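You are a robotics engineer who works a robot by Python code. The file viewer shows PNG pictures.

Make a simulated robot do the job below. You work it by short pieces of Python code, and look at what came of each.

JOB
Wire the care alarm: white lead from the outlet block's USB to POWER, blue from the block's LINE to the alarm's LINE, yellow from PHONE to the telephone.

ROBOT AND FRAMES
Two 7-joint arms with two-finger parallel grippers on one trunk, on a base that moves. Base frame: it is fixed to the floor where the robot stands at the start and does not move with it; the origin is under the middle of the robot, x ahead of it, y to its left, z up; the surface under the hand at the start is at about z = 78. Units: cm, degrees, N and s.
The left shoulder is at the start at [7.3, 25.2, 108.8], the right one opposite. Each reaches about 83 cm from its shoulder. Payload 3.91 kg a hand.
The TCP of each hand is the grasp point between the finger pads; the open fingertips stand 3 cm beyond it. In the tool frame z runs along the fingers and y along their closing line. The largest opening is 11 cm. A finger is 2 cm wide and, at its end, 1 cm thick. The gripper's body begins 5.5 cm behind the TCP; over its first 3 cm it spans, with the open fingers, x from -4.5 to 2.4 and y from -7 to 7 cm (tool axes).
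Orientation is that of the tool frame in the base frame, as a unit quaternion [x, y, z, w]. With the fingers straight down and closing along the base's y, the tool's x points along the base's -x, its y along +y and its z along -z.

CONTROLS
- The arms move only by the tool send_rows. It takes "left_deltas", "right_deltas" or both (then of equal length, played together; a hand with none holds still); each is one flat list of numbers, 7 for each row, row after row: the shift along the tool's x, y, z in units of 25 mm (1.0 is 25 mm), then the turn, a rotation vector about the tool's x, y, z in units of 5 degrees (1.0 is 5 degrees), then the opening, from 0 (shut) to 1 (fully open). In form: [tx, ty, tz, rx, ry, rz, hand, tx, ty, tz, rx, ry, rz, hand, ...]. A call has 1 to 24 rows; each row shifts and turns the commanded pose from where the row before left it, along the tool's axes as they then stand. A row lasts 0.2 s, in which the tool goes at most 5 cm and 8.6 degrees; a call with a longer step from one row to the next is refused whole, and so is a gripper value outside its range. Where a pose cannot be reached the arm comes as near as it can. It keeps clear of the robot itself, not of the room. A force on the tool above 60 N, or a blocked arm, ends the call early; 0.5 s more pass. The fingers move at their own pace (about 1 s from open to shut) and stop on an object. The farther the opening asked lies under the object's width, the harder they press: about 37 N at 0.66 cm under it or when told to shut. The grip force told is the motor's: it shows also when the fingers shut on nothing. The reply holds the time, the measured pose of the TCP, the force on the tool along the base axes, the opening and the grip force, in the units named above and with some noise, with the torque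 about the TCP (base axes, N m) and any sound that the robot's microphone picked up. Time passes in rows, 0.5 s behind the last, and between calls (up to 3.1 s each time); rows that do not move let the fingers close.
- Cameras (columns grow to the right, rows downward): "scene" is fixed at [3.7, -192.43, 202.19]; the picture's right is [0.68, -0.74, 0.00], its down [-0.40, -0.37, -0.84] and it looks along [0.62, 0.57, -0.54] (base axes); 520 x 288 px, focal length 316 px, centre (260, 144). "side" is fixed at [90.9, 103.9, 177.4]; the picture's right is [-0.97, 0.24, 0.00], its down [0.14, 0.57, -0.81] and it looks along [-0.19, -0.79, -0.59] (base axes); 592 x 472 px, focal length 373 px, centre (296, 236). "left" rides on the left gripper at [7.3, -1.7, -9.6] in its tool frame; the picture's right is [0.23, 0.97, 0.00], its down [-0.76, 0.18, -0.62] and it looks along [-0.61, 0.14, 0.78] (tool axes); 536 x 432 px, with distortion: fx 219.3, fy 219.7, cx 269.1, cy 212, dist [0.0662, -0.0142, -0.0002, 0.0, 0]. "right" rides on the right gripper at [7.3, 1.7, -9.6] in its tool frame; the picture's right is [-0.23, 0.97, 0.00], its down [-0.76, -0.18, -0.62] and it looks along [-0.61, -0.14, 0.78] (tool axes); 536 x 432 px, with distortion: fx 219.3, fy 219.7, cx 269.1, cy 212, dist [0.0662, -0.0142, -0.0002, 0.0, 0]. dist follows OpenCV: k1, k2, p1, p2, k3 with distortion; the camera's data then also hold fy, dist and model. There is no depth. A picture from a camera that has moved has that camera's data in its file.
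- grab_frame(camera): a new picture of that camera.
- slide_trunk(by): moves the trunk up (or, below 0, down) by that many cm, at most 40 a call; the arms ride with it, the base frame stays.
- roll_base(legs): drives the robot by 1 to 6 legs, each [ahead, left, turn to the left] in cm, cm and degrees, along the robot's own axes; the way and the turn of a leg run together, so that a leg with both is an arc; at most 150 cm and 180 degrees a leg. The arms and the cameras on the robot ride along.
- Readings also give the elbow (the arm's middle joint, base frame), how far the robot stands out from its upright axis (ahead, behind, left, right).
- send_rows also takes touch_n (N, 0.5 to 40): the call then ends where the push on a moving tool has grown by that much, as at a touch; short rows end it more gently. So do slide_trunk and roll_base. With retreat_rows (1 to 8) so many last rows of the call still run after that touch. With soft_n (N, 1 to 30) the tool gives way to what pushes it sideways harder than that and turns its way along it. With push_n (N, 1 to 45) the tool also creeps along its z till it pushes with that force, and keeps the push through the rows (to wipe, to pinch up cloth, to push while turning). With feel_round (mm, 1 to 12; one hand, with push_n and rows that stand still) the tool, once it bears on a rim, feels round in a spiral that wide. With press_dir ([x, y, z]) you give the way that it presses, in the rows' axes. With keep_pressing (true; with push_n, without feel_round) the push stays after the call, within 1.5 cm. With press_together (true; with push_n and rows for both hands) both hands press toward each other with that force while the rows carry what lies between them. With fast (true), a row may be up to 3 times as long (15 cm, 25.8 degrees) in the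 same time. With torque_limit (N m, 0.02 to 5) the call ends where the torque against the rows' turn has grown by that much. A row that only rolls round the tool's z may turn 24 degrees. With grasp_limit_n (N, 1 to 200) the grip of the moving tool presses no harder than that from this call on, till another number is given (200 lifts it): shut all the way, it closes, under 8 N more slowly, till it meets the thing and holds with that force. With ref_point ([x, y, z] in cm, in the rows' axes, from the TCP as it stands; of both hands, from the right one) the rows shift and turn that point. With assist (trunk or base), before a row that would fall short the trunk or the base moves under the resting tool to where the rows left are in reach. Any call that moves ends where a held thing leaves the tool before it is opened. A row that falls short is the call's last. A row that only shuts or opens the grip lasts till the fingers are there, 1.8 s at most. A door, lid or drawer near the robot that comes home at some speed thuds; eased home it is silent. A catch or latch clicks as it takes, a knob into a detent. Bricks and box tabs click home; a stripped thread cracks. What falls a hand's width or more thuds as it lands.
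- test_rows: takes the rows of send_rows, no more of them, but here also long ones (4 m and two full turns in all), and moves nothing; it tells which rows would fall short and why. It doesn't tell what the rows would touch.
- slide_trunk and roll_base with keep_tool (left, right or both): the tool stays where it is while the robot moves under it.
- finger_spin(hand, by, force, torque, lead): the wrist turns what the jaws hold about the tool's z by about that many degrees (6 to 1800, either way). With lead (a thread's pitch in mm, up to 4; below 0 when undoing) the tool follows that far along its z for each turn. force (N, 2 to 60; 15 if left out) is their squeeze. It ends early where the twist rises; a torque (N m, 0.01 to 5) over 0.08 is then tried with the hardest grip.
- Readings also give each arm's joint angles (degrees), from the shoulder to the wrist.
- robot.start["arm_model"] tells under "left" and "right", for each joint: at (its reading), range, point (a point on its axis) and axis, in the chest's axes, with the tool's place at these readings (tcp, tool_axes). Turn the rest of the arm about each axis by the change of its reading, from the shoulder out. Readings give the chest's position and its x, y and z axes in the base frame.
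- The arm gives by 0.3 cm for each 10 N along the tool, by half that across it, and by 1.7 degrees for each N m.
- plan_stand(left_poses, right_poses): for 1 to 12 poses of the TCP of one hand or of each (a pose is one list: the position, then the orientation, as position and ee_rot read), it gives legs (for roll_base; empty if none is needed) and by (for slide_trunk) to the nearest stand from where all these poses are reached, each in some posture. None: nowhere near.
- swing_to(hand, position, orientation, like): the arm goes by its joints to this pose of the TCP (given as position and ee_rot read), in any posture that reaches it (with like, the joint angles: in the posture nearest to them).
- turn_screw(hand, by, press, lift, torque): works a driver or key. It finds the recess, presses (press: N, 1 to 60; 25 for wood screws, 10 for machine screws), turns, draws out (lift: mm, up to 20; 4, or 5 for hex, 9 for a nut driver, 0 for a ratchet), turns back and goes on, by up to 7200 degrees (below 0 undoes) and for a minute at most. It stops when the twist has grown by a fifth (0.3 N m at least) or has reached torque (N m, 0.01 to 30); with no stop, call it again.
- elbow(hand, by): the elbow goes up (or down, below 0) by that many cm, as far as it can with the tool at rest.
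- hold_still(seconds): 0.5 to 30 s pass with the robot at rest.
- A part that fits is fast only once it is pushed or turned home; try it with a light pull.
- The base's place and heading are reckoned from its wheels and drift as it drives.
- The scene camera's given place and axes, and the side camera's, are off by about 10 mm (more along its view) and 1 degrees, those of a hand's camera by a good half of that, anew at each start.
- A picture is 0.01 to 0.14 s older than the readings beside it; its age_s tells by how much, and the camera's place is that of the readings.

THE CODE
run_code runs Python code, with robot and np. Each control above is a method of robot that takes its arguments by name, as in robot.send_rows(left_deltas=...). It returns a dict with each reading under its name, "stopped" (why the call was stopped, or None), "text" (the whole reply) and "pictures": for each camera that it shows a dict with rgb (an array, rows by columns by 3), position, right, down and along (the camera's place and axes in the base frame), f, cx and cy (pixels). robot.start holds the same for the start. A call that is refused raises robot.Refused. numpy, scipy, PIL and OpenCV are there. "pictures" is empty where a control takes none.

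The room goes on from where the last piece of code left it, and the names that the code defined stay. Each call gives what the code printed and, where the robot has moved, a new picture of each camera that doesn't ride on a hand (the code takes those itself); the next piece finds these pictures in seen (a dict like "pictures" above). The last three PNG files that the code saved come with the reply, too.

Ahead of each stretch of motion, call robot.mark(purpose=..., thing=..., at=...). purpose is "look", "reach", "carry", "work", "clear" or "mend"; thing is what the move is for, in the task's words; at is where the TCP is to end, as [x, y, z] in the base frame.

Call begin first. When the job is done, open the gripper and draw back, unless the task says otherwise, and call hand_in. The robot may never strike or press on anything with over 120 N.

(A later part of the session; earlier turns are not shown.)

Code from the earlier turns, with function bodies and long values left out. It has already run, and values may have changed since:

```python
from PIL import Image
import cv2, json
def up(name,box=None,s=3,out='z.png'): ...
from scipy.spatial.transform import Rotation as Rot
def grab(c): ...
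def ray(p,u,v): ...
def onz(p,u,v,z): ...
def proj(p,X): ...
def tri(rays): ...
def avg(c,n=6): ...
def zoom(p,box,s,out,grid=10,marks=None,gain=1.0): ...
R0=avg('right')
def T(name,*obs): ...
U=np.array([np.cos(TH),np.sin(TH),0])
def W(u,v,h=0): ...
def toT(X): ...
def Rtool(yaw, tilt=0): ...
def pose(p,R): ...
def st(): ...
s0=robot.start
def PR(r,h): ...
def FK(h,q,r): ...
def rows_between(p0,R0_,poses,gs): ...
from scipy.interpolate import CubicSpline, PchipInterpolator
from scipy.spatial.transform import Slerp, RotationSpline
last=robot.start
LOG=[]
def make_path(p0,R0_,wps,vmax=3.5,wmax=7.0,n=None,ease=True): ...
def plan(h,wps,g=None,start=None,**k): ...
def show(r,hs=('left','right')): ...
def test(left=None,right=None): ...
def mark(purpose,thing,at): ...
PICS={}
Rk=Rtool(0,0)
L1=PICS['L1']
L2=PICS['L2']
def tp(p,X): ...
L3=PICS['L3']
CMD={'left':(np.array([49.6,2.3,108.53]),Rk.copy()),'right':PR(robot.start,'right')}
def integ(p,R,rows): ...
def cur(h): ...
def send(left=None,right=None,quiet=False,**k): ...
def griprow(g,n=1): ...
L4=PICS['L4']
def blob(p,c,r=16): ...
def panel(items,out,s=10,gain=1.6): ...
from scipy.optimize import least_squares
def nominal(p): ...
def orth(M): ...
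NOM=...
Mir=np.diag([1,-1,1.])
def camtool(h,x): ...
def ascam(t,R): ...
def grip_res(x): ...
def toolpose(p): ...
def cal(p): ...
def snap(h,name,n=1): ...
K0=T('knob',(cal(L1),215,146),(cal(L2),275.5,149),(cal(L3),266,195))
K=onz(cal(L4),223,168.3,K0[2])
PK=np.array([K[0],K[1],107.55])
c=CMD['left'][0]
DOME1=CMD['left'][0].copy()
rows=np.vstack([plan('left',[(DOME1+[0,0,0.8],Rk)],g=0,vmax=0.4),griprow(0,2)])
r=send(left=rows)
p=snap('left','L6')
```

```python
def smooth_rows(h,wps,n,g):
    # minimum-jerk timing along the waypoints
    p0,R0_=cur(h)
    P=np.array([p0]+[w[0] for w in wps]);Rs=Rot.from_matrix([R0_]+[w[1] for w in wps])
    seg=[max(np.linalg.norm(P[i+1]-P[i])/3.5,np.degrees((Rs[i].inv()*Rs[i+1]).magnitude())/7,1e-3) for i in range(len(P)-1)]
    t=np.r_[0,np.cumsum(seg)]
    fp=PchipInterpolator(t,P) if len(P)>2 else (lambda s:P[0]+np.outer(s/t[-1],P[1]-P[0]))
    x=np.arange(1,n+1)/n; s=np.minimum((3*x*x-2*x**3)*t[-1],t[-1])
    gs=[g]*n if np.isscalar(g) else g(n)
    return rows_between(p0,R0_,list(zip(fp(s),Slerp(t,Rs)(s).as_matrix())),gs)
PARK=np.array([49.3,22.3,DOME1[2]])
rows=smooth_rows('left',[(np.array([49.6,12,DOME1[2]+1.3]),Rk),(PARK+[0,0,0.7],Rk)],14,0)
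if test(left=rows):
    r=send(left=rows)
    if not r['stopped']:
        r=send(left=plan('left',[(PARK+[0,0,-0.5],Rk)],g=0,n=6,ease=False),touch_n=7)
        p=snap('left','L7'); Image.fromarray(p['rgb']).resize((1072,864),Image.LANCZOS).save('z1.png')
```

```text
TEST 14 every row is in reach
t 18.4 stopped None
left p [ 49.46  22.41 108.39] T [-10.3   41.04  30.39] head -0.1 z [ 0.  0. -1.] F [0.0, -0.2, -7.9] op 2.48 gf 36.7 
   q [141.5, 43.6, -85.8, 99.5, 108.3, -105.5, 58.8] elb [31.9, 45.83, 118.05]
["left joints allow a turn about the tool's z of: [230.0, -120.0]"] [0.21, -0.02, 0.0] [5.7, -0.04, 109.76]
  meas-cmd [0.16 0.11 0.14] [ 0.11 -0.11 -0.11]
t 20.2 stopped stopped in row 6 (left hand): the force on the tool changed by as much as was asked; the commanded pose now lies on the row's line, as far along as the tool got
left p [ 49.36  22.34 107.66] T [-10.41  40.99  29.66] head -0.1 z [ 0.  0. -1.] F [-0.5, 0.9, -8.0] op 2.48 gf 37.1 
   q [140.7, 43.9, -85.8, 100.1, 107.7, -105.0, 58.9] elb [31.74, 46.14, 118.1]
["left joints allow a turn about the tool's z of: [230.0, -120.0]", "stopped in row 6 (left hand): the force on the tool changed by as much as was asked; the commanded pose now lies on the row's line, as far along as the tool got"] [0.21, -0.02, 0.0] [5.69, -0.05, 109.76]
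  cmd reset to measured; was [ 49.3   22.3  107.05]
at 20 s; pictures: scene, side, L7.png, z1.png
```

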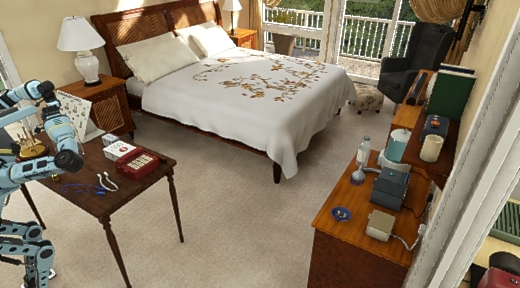

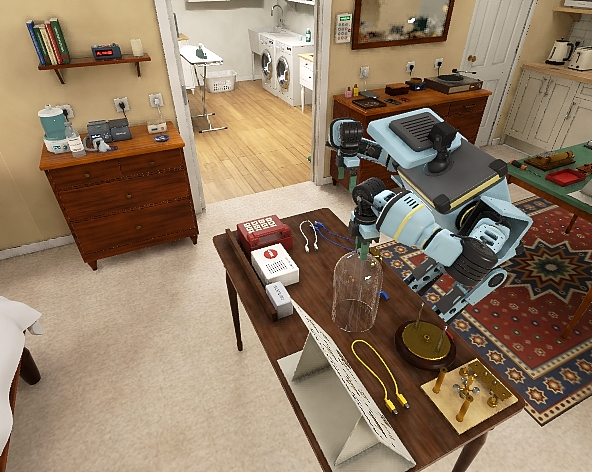

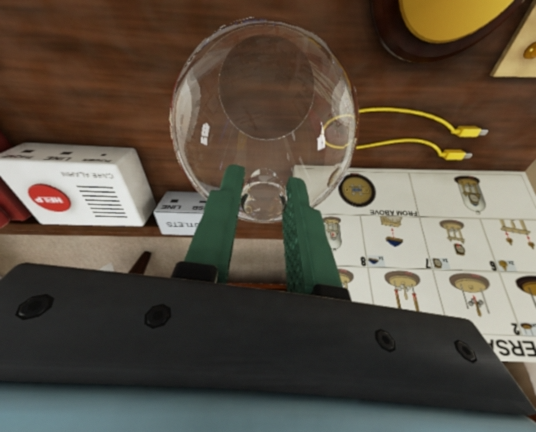

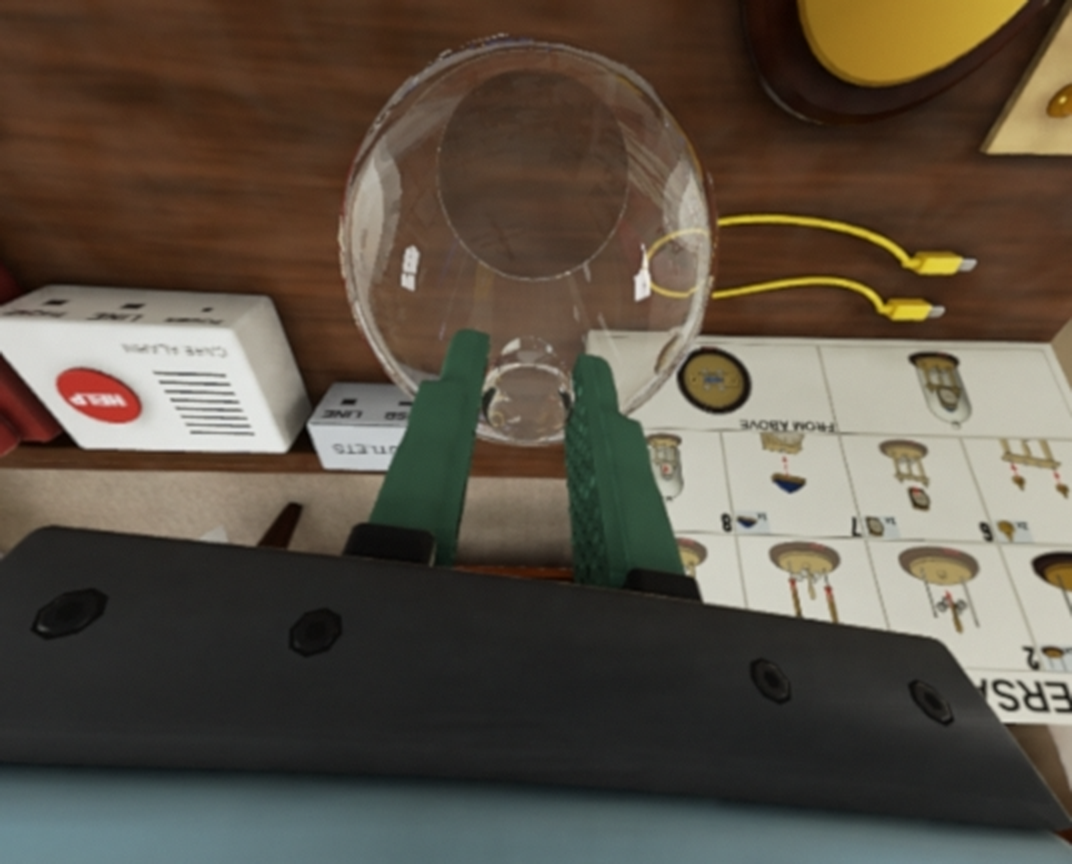

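```python
L5,L6,L7=PICS['L5'],PICS['L6'],PICS['L7']
zoom(L7,(0,130,220,245),6,'z1.png',gain=1.1)
zoom(L2,(0,20,180,140),8,'z2.png',gain=1.2)
Sd=seen['side']
zoom(Sd,(290,210,340,262),20,'z3.png',gain=1.2,grid=5)
```

```text
at 20 s; pictures: z1.png, z2.png, z3.png
```

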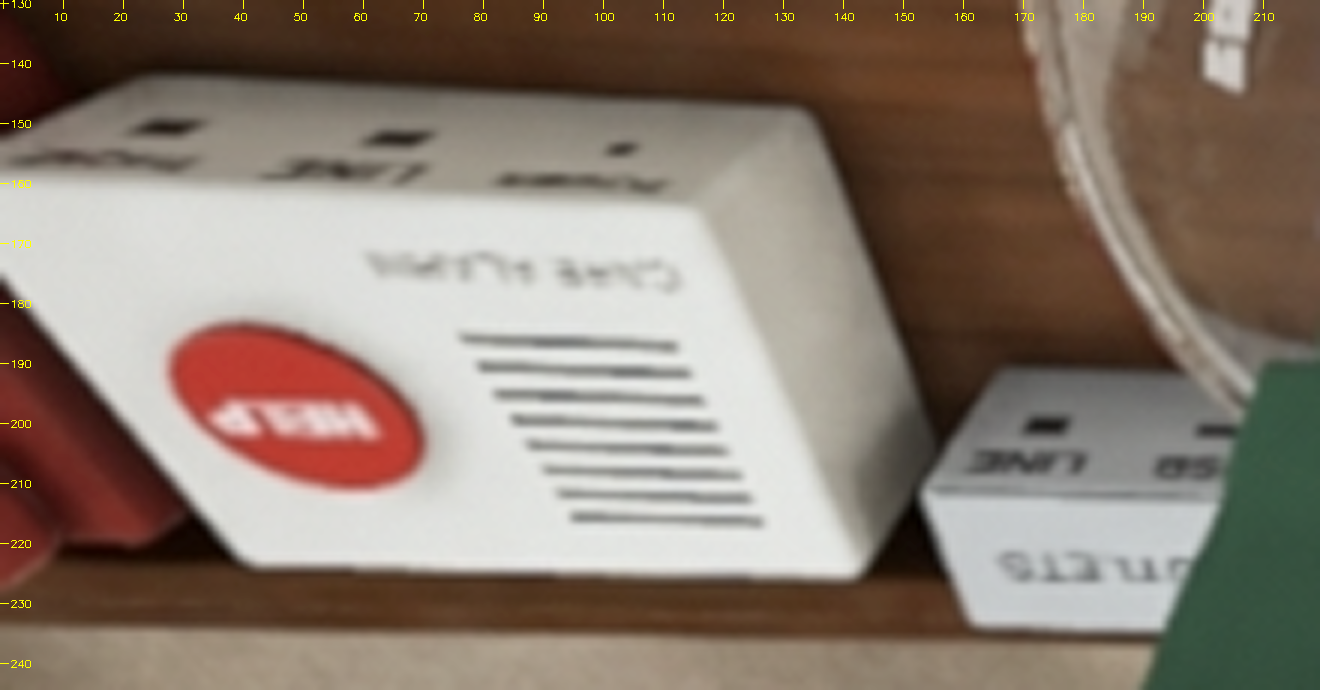

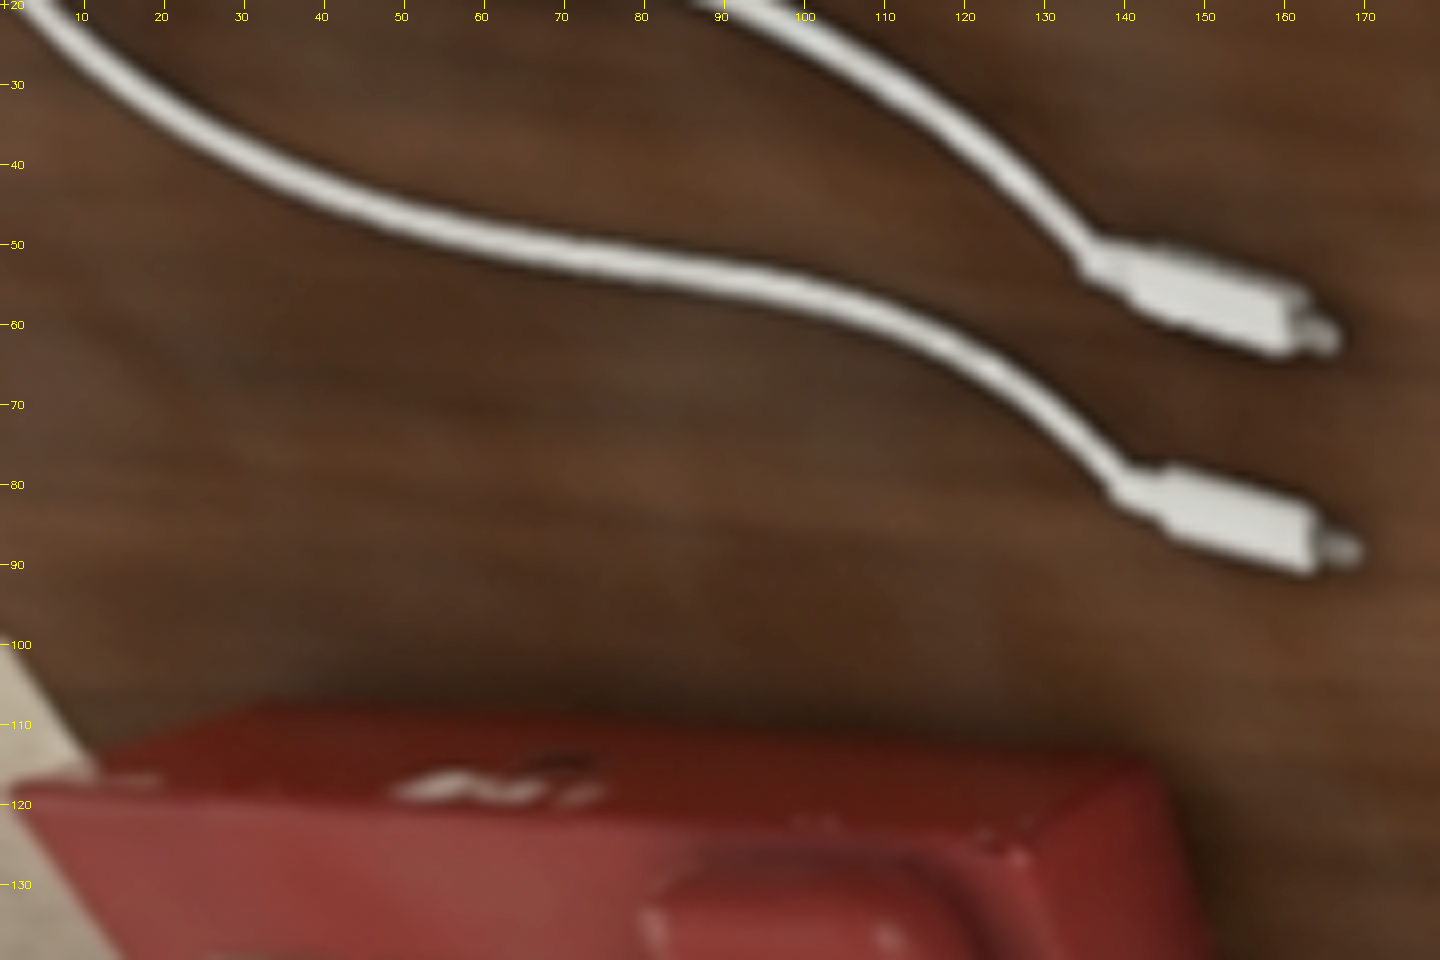

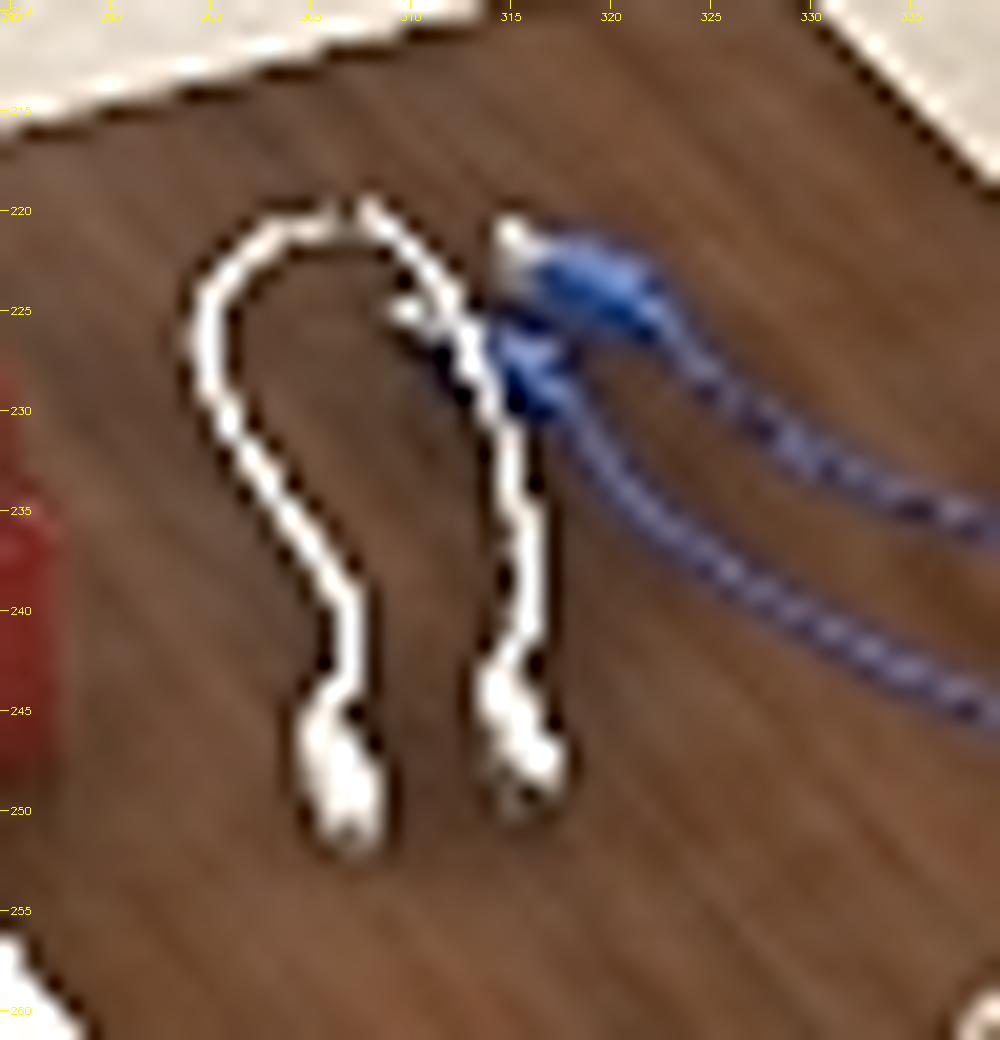

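```python
R0['tool']=toolpose(R0)
c1,c2,c3,c7,r0=cal(L1),cal(L2),cal(L3),cal(L7),cal(R0)
SK={}
SK['PHONE']=T('PHONE',(c2,177.2,157.2),(c7,27.5,150.5),(r0,324,222.3))
SK['LINE']=T('LINE',(c7,65.8,152.3),(r0,349.5,214.2))
SK['POWER']=T('POWER',(c7,103,154.2),(r0,377,206),(c3,231,173.3))
SK['bLINE']=T('bLINE',(c1,252.7,190.5),(c2,277.2,197.3),(c7,173.8,200.3))
SK['bUSB']=T('bUSB',(c1,273.7,191),(c2,300.9,198.2))
SK['TEL']=T('TEL',(c2,69.5,114.7),(r0,246.7,223))
for k,v in SK.items(): print(k,toT(v))
T('al bot L',(c7,133.5,147.5),(c2,253.5,151.5)); T('al top L',(c7,115.5,164),(c2,255.5,165))
def IK(h,p,R,base,q0,r=None,wq=0.02):
    r=r or robot.start
    bx,by,bh=base; Rb=Rot.from_euler('z',bh,degrees=True).as_matrix()
    fake={'chest position':Rb@(np.array(r['chest position'])-[0.21,0,0])+[bx,by,0],'chest axes':(Rb@np.array(r['chest axes']).T).T}
    m=s0['arm_model'][h]; lo,hi=np.array(m['range']).T
    def f(q):
        P,Rt=FK(h,q,fake); return np.r_[P[-1]-p,np.degrees(Rot.from_matrix(Rt@R.T).as_rotvec())*0.3,wq*0.05*(q-q0)]
    s=least_squares(f,np.clip(q0,lo+1,hi-1),bounds=(lo,hi)); P,_=FK(h,s.x,fake)
    return s.x,np.linalg.norm(s.fun[:6]),P
q0=np.array(s0['right_joint angles'])
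tg={'wA':([51.3,-16.5,81],95),'b1':([45,-33,81],-45),'USB':(SK['bUSB']-4*U+[0,0,2.3],10.7),'USBin':(SK['bUSB']-2*U+[0,0,2.3],10.7),'POWER':(SK['POWER']-2*U+[0,0,2.3],10.7),'TEL':(SK['TEL']-2*U+[0,0,2.3],10.7)}
for base in [(10,4,12),(13,8,11),(15,10,11)]:
    print(base)
    for k,(p,y) in tg.items():
        q,e,P=IK('right',np.array(p),Rtool(y),base,q0); print('  ',k,q.round(0),round(e,2),P[3])
```

```text
PHONE [ 66.25 -12.69  81.28] [0.01 0.13 0.12]
LINE [65.16 -7.16 81.3 ] [0.12 0.12]
POWER [63.97 -1.51 81.36] [0.2  0.14 0.29]
bLINE [71.    8.97 81.38] [0.1  0.09 0.15]
bUSB [70.15 14.35 80.95] [0.06 0.06]
TEL [ 62.64 -29.8   81.05] [0.17 0.17]
PHONE [-0.32  3.43  3.28]
LINE [-0.37  9.07  3.3 ]
POWER [-0.48 14.84  3.36]
bLINE [ 8.37 23.83  3.38]
bUSB [ 8.53 29.27  2.95]
TEL [ -7.05 -12.72   3.05]
al bot L [62.99  1.8  78.63] [0.27 0.27]
al top L [62.44  2.43 85.52] [0.31 0.31]
(10, 4, 12)
   wA [ 151.   51. -147.  139. -110.   59. -172.] 2.95 [ 47.3  -39.31 117.57]
   b1 [ 106.  106.  -98.  139. -105.   73.  -88.] 0.0 [ 23.15 -52.48 109.82]
   USB [ 111.   10.  -87.   72.  -99.   89. -117.] 0.0 [ 54.96 -15.12 103.51]
   USBin [ 112.    8.  -87.   66.  -99.   88. -121.] 0.0 [ 54.82 -13.81 103.83]
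   POWER [ 107.   38.  -83.  105. -101.   92. -113.] 0.0 [ 52.65 -31.3  102.39]
   TEL [ 104.   81.  -83.  113.  -96.   82. -147.] 0.0 [ 36.7  -49.13 106.74]
(13, 8, 11)
   wA [ 149.   59. -147.  144. -115.   66. -172.] 3.76 [ 47.25 -39.14 115.42]
   b1 [ 109.  114. -102.  139. -104.   72.  -97.] 0.0 [ 20.28 -48.38 110.28]
   USB [ 110.   17.  -86.   86. -100.   90. -111.] 0.0 [ 57.66 -16.06 102.79]
   USBin [ 110.   16.  -86.   81. -100.   89. -115.] 0.0 [ 57.73 -15.06 103.11]
   POWER [ 105.   45.  -82.  114. -101.   92. -112.] 0.0 [ 53.29 -31.49 102.25]
   TEL [ 105.   88.  -85.  115.  -95.   80. -151.] 0.0 [ 35.36 -46.99 107.79]
(15, 10, 11)
   wA [ 148.   61. -147.  144. -114.   69. -172.] 4.56 [ 48.81 -37.76 114.57]
   b1 [ 111.  120. -104.  139. -104.   72. -103.] 0.0 [ 18.86 -45.72 110.39]
   USB [ 109.   21.  -85.   94. -101.   91. -108.] 0.0 [ 59.43 -16.51 102.35]
   USBin [ 109.   20.  -86.   89. -101.   90. -111.] 0.0 [ 59.56 -15.67 102.66]
   POWER [ 104.   49.  -81.  119. -101.   92. -110.] 0.0 [ 53.94 -31.68 102.28]
   TEL [ 106.   92.  -87.  118.  -95.   79. -154.] 0.0 [ 34.74 -45.76 108.48]
at 20 s; pictures: none, as the robot has not moved
```

```python
PARK=CMD['left'][0].copy()
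LREST=np.array([44,25,119.])
mark('clear','glass dome',LREST)
rows=np.vstack([[0,0,0.04,0,0,0,0],griprow(0.45)])
r=send(left=rows,quiet=True)
rows=plan('left',[(PARK+[0,0,5],Rk),(LREST,Rtool(0,8))],g=0.45,vmax=2.5)
if test(left=rows): r=send(left=rows)
snap('left','L8')
qn=np.array([120,45,-75,125,85,-100,-20.])
for base in [(8,3,11)]:
    for k,(p,y) in tg.items():
        q,e,P=IK('right',np.array(p),Rtool(y),base,qn); print('  ',k,q.round(0),round(e,2),P[3])
    for z in (92,96,100):
        q,e,P=IK('right',np.array([54,-19,z]),Rtool(95),base,qn); print('  ',z,q.round(0),round(e,2),P[3])
```

```text
meas-cmd [-0.03  0.05  0.03] [-0.   -0.11 -0.  ]
TEST 7 every row is in reach
t 22.8 stopped None
left p [ 43.93  25.11 119.11] T [-15.23  44.72  41.11] head 0.2 z [ 0.14 -0.   -0.99] F [-0.9, -0.4, 0.7] op 4.94 gf 0.1 
   q [155.4, 48.4, -82.7, 102.7, 115.0, -111.8, 60.6] elb [27.0, 48.09, 122.9]
["left joints allow a turn about the tool's z of: [230.0, -110.0]"] [0.21, -0.02, 0.0] [5.54, 0.04, 109.99]
  meas-cmd [-0.07  0.11  0.11] [-0.13  0.09  0.22]
   wA [102.  65. -86. 129.  75. -85. -19.] 0.0 [ 41.14 -45.45 103.43]
   b1 [107.  99. -97. 136.  76. -74.  95.] 0.0 [ 23.71 -53.49 108.94]
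   USB [108.   4. -79.  63.  74. -92.  57.] 0.0 [ 51.8  -13.69 101.79]
   USBin [109.   2. -80.  55.  75. -91.  52.] 0.0 [ 51.55 -12.04 102.46]
   POWER [103.  33. -77.  98.  76. -95.  63.] 0.0 [ 50.57 -30.48 100.65]
   TEL [105.  75. -82. 108.  84. -84.  33.] 0.0 [ 36.55 -49.09 106.02]
   92 [113.  68. -77. 126.  91. -97. -26.] 0.0 [ 40.47 -46.52 107.42]
   96 [ 117.   67.  -74.  125.   96. -101.  -25.] 0.0 [ 40.89 -46.22 108.63]
   100 [ 121.   65.  -71.  123.  101. -106.  -24.] 0.0 [ 41.47 -45.71 109.9 ]
at 23 s; pictures: scene, side, L8.png
```

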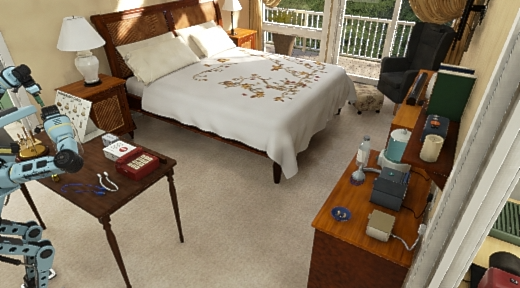

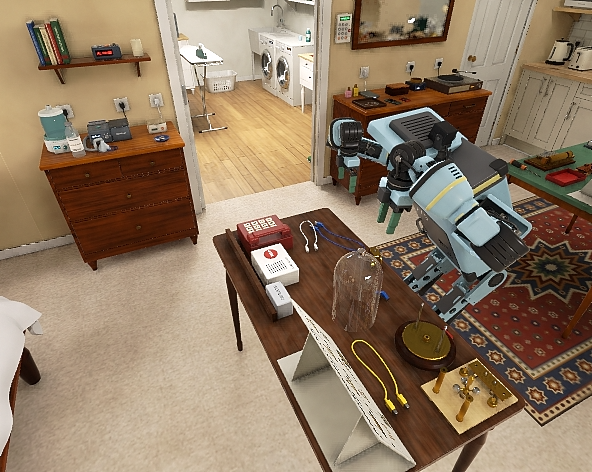

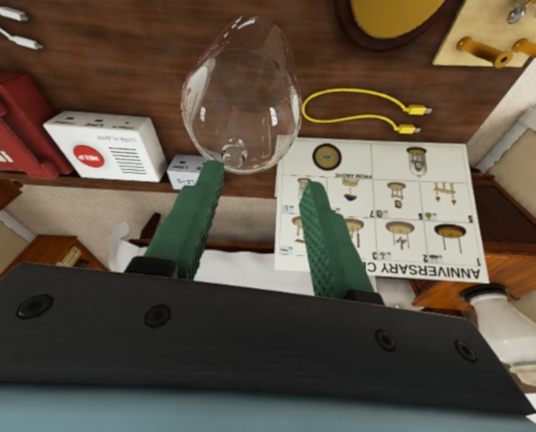

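```python
BASE=(9.2,3,11)
Rb=Rot.from_euler('z',11,degrees=True).as_matrix()
pw=np.array([53.,-19,98]); prel=Rb.T@(pw-[9.2,3,0])+[0.21,0,0]; Rrel=Rtool(84)
q1,e,P=IK('right',prel,Rrel,(0.21,0,0),np.array([119,66,-72,124,98,-103,-25.]),r=last); print(q1,e,prel)
qa=np.array(last['right_joint angles'])
for s in np.linspace(0,1,11):
    P,R=FK('right',qa+(q1-qa)*s,last); print(round(s,1),'tcp',P[-1],'wrist',P[5],'cam',P[-1]+R@[9,1.7,-10.5])
```

```text
[ 118.91   67.85  -71.9   128.93  100.12 -103.23  -21.85] 2.2138925913597744e-05 [ 39.01 -29.95  98.  ]
0.0 tcp [ 38.82 -18.92 109.14] wrist [ 38.82 -18.91 128.14] cam [ 29.82 -17.22 119.64]
0.1 tcp [ 34.34 -12.83 110.14] wrist [ 39.17 -20.05 127.04] cam [ 28.64 -14.92 122.68]
0.2 tcp [ 31.21  -8.06 114.92] wrist [ 39.45 -21.18 125.93] cam [ 29.52 -13.76 127.52]
0.3 tcp [ 31.63  -5.39 121.57] wrist [ 39.65 -22.31 124.81] cam [ 33.45 -14.3  132.13]
0.4 tcp [ 36.15  -5.11 127.15] wrist [ 39.79 -23.44 123.68] cam [ 39.86 -16.59 134.13]
0.5 tcp [ 43.4   -7.02 128.95] wrist [ 39.84 -24.56 122.56] cam [ 46.68 -20.2  132.06]
0.6 tcp [ 50.55 -10.57 125.71] wrist [ 39.83 -25.67 121.43] cam [ 51.32 -24.47 126.19]
0.7 tcp [ 54.57 -15.07 118.22] wrist [ 39.74 -26.76 120.31] cam [ 51.94 -28.75 118.49]
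0.8 tcp [ 53.59 -19.95 109.08] wrist [ 39.57 -27.85 119.19] cam [ 48.4  -32.6  111.74]
0.9 tcp [ 47.71 -24.91 101.51] wrist [ 39.33 -28.91 118.09] cam [ 42.34 -35.9  108.18]
1.0 tcp [ 39.01 -29.95  98.  ] wrist [ 39.01 -29.96 117.01] cam [ 36.38 -38.73 108.5 ]
at 23 s; pictures: none, as the robot has not moved
```

```python
PV=np.array([49.5,-20,93.])
mark('reach','white lead',PV)
CMD['right']=(np.array([38.8,-18.96,109.02]),Rtool(0))
rows=smooth_rows('right',[(PV,Rtool(10.7))],9,1.0)
if test(right=rows):
    r=send(right=rows)
    p=snap('right','R1'); zoom(p,(0,0,536,300),2,'z1.png',grid=20,gain=1.2); zoom(p,(230,95,350,185),11,'z2.png',gain=1.0)
```

```text
TEST 9 every row is in reach
t 24.9 stopped None
right p [ 49.56 -19.94  92.77] T [-18.06  -0.6   14.77] head 10.8 z [-0.  0. -1.] F [-0.5, -0.7, 0.2] op 10.99 gf 0.1 
   q [122.2, 43.8, -86.6, 107.5, -87.4, 94.1, -127.0] elb [33.21, -46.4, 109.74]
["right joints allow a turn about the tool's z of: [300.0, -40.0]"] [0.21, -0.02, 0.0] [5.6, -0.04, 109.78]
  meas-cmd [ 0.06  0.06 -0.23] [0.09 0.24 0.08]
at 25 s; pictures: scene, side, R1.png, z1.png, z2.png
```

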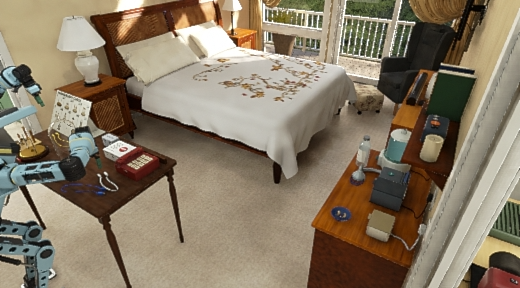

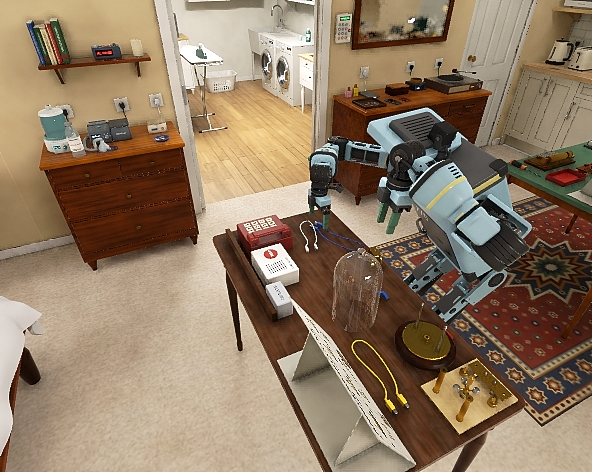

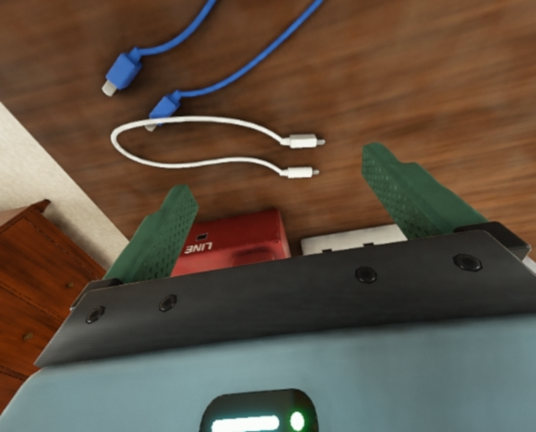

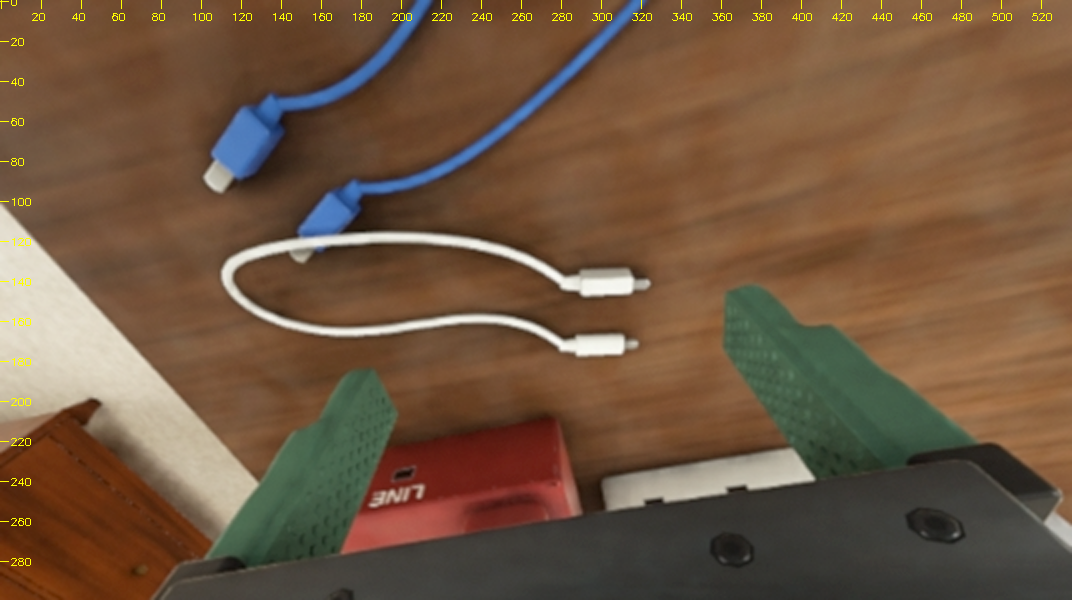

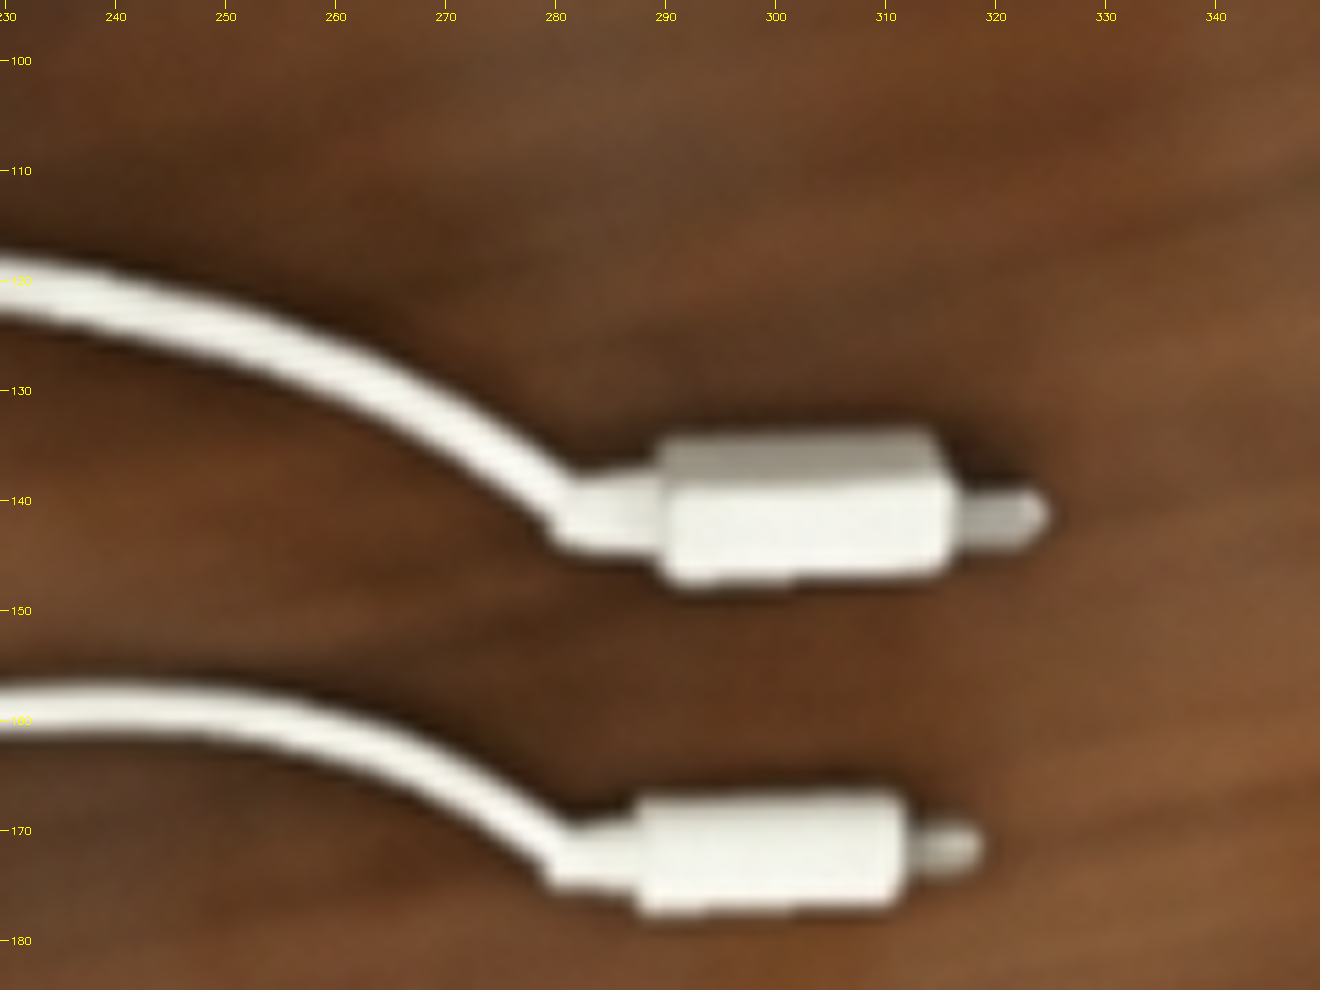

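```python
R1=PICS['R1']; r1=cal(R1)
Bt=T('B tip',(r1,318.7,171.3),(c2,169.5,88.3),(c1,153.8,94.6))
Br=T('B rear',(r1,287.5,172.3),(c2,145,82.5))
At=T('A tip',(r1,324.5,141.3),(c2,166.7,62),(c1,150.3,72.5))
Ar=T('A rear',(r1,289.5,141),(c2,141.5,54))
for a,b in((Bt,Br),(At,Ar)): d=a-b; print(np.linalg.norm(d),np.degrees(np.arctan2(d[1],d[0])))
PS=np.array([53.5,-19.5,91.5]); RS=Rtool(92)
q1,e,P=IK('right',PS,RS,(0.21,0,0),np.array([115,44,-76,108,90,-97,-32.]),r=last); print(q1,e)
qa=np.array(last['right_joint angles'])
for s in np.linspace(0,1,11):
    P,R=FK('right',qa+(q1-qa)*s,last); print(round(s,1),'tip',P[-1]+R@[0,0,3],'wrist',P[5],'cam',P[-1]+R@[9,1.7,-10.5])
```

```text
B tip [ 55.05 -14.29  78.46] [0.02 0.09 0.1 ]
B rear [ 55.06 -18.12  78.66] [0.13 0.13]
A tip [ 51.18 -14.23  79.16] [0.02 0.12 0.1 ]
A rear [ 51.11 -17.98  79.05] [0.1 0.1]
3.8343185088082743 90.200641746956
3.7566385623469642 88.91253265739147
[114.78  38.94 -79.04  98.    86.49 -97.84 -33.62] 4.996853590274598e-05
0.0 tip [ 49.53 -19.97  89.9 ] wrist [ 49.61 -19.94 111.91] cam [ 40.42 -19.97 103.44]
0.1 tip [ 47.38 -10.44  92.1 ] wrist [ 50.01 -19.87 111.81] cam [ 40.14 -14.83 106.04]
0.2 tip [47.11 -2.86 98.07] wrist [ 50.41 -19.81 111.71] cam [ 41.6  -10.96 111.11]
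0.3 tip [ 49.94   1.37 105.5 ] wrist [ 50.8  -19.75 111.59] cam [ 45.61  -9.62 116.75]
0.4 tip [ 55.68   1.84 111.48] wrist [ 51.2  -19.7  111.47] cam [ 51.7  -11.12 120.54]
0.5 tip [ 62.73  -0.82 113.63] wrist [ 51.59 -19.66 111.33] cam [ 58.19 -14.77 120.75]
0.6 tip [ 68.66  -5.26 111.06] wrist [ 51.98 -19.62 111.19] cam [ 62.93 -19.25 117.19]
0.7 tip [ 71.15 -10.   104.74] wrist [ 52.36 -19.58 111.03] cam [ 64.3  -23.26 111.32]
0.8 tip [ 68.96 -14.    97.07] wrist [ 52.75 -19.55 110.87] cam [ 62.01 -26.06 105.57]
0.9 tip [ 62.45 -17.    90.92] wrist [ 53.13 -19.52 110.69] cam [ 57.23 -27.64 102.13]
1.0 tip [ 53.5 -19.5  88.5] wrist [ 53.5  -19.5  110.51] cam [ 52.12 -28.55 102.  ]
at 25 s; pictures: none, as the robot has not moved
```

```python
mark('reach','white lead',PS)
r=robot.swing_to(hand='right',position=PS.tolist(),orientation=Rot.from_matrix(RS).as_quat().tolist(),like=q1.tolist()); last=r; LOG.append(r); show(r,['right'])
CMD['right']=(PS.copy(),RS.copy())
p=snap('right','R2'); zoom(p,(0,0,536,300),2,'z1.png',grid=20,gain=1.2)
uv=proj(cal(p),(At+Br)/2)[0].astype(int); zoom(p,(uv[0]-50,uv[1]-45,uv[0]+50,uv[1]+35),13,'z2.png',gain=1.0,marks=proj(cal(p),[At,Ar,Bt,Br]))
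```

```text
t 30.9 stopped None
right p [ 53.6  -19.51  91.52] T [-14.02  -0.92  13.52] head 92.1 z [-0. -0. -1.] F [0.2, 0.2, 0.3] op 10.99 gf 0.1 
   q [115.9, 39.1, -80.1, 97.9, 87.3, -97.3, -33.7] elb [34.94, -43.91, 106.69]
[] [0.21, -0.02, 0.0] [5.6, 0.01, 109.54]
at 31 s; pictures: scene, side, R2.png, z1.png, z2.png
```

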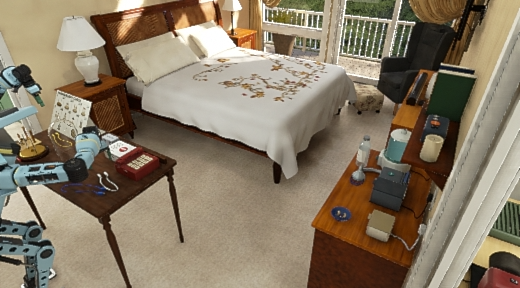

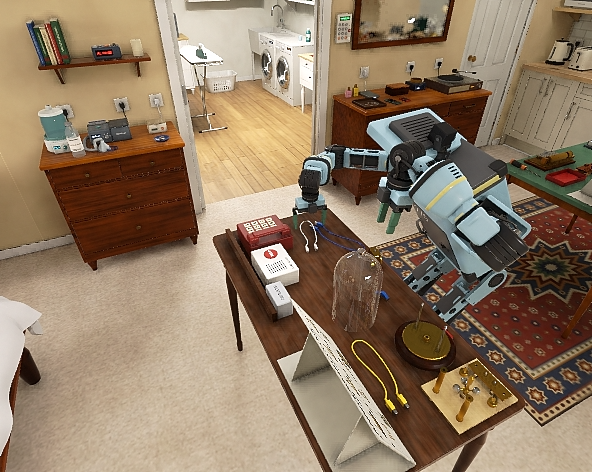

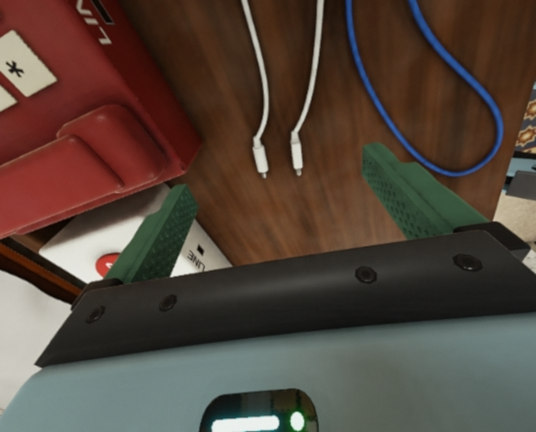

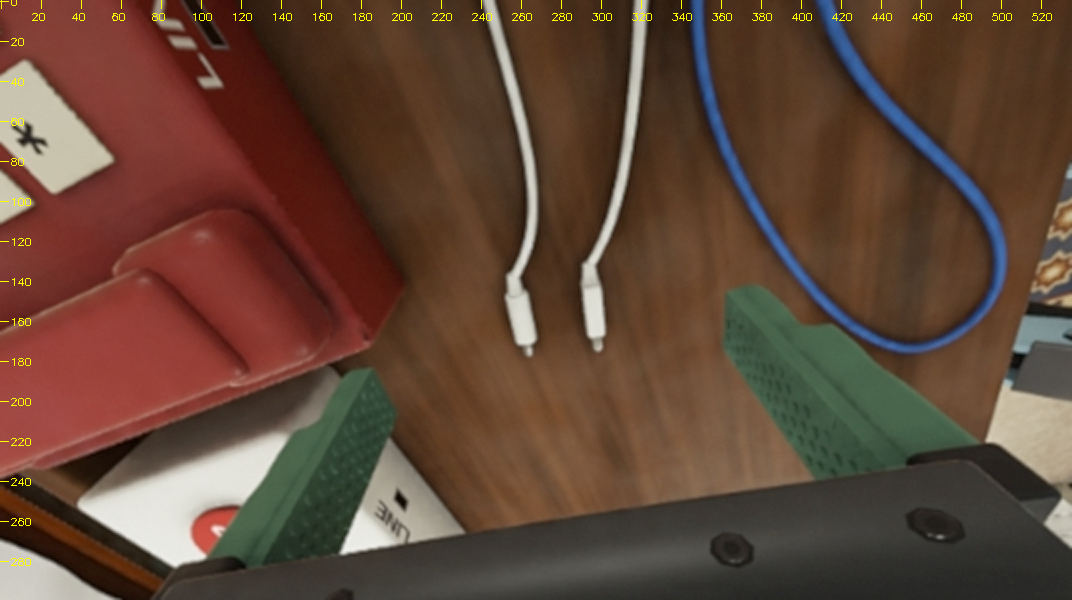

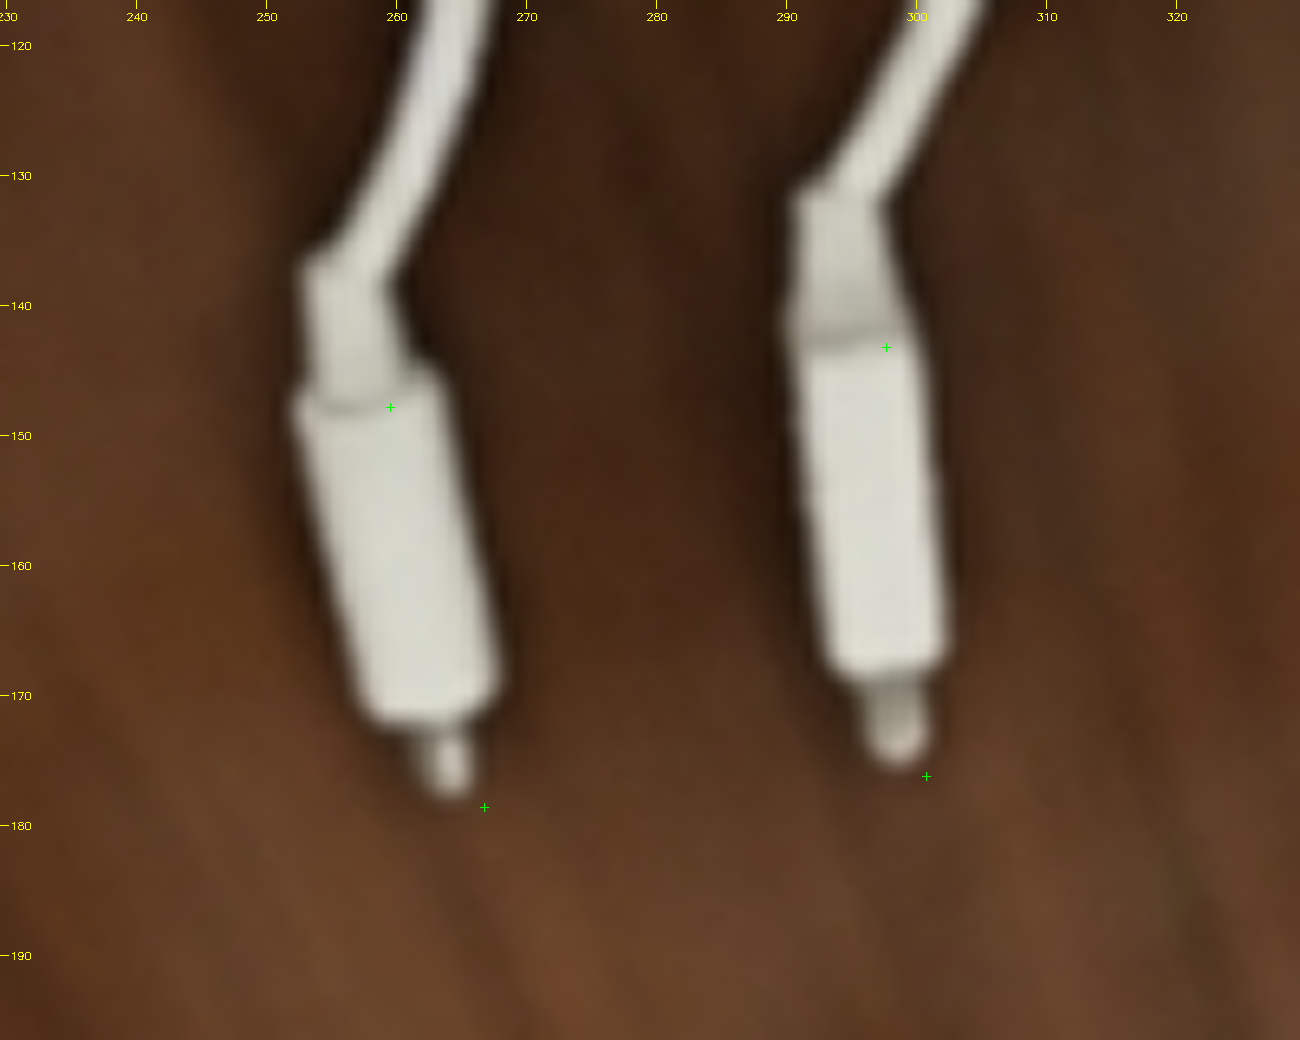

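```python
R2=PICS['R2']
from scipy import ndimage as ndi
def gripmask(p):
    # pixels that show the gripper itself
    rgb=p['rgb'].astype(float); r_,g_,b_=rgb[...,0],rgb[...,1],rgb[...,2]
    green=(g_>r_*1.15)&(g_>b_*1.05); green=ndi.binary_dilation(ndi.binary_opening(green,iterations=1),iterations=4)
    v,u=np.mgrid[:432,:536]
    body=(v>290-(u-87)*0.152-18) if p['hand']=='right' else (v>261+(u-22)*0.126-20)
    return green|body
def woodmask(p):
    rgb=cv2.GaussianBlur(p['rgb'],(0,0),1).astype(float); r_,g_,b_=rgb[...,0],rgb[...,1],rgb[...,2]
    m=(r_>g_*1.15)&(r_<g_*2.1)&(g_>b_*1.05)&(r_<175)&~gripmask(p)
    return ndi.binary_erosion(m,iterations=4)
def ortho(q,x0,x1,y0,y1,z,res=0.1,img=None):
    xs=np.arange(x0,x1,res);ys=np.arange(y0,y1,res)
    X,Y=np.meshgrid(xs,ys,indexing='ij'); P=np.stack([X.ravel(),Y.ravel(),np.full(X.size,z)],1)
    uv=proj(q,P); front=((P-q['position'])@q['along'])/np.linalg.norm(P-q['position'],axis=1)>0.5; uv[~front]=-10
    uv=uv.reshape(*X.shape,2).astype(np.float32)
    return cv2.remap(q['rgb'] if img is None else img,uv[...,0],uv[...,1],cv2.INTER_CUBIC if img is None else cv2.INTER_LINEAR)
box=(30,70,-42,8)
os_=[ortho(cal(p),*box,78.0) for p in (R0,R1,R2)]
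Image.fromarray(np.hstack([(255*(o/255.)**0.7).astype(np.uint8) for o in os_])).save('z1.png')
def hp(p,box,z,res=0.1,s1=1.5,s2=8):
    q=cal(p); o=np.log(ortho(q,*box,z,res).astype(float)[...,:2].sum(2)+10); m=ortho(q,*box,z,res,img=woodmask(p).astype(np.float32))>0.99
    w=m.astype(float); f=lambda s: ndi.gaussian_filter(o*w,s)/(ndi.gaussian_filter(w,s)+1e-6)
    return (f(s1)-f(s2))*w,m
Image.fromarray(np.hstack([np.clip(128+hp(p,box,78)[0]*1500,0,255).astype(np.uint8) for p in (R0,R1,R2)])).save('z2.png')
```

```text
at 31 s; pictures: z1.png, z2.png
```

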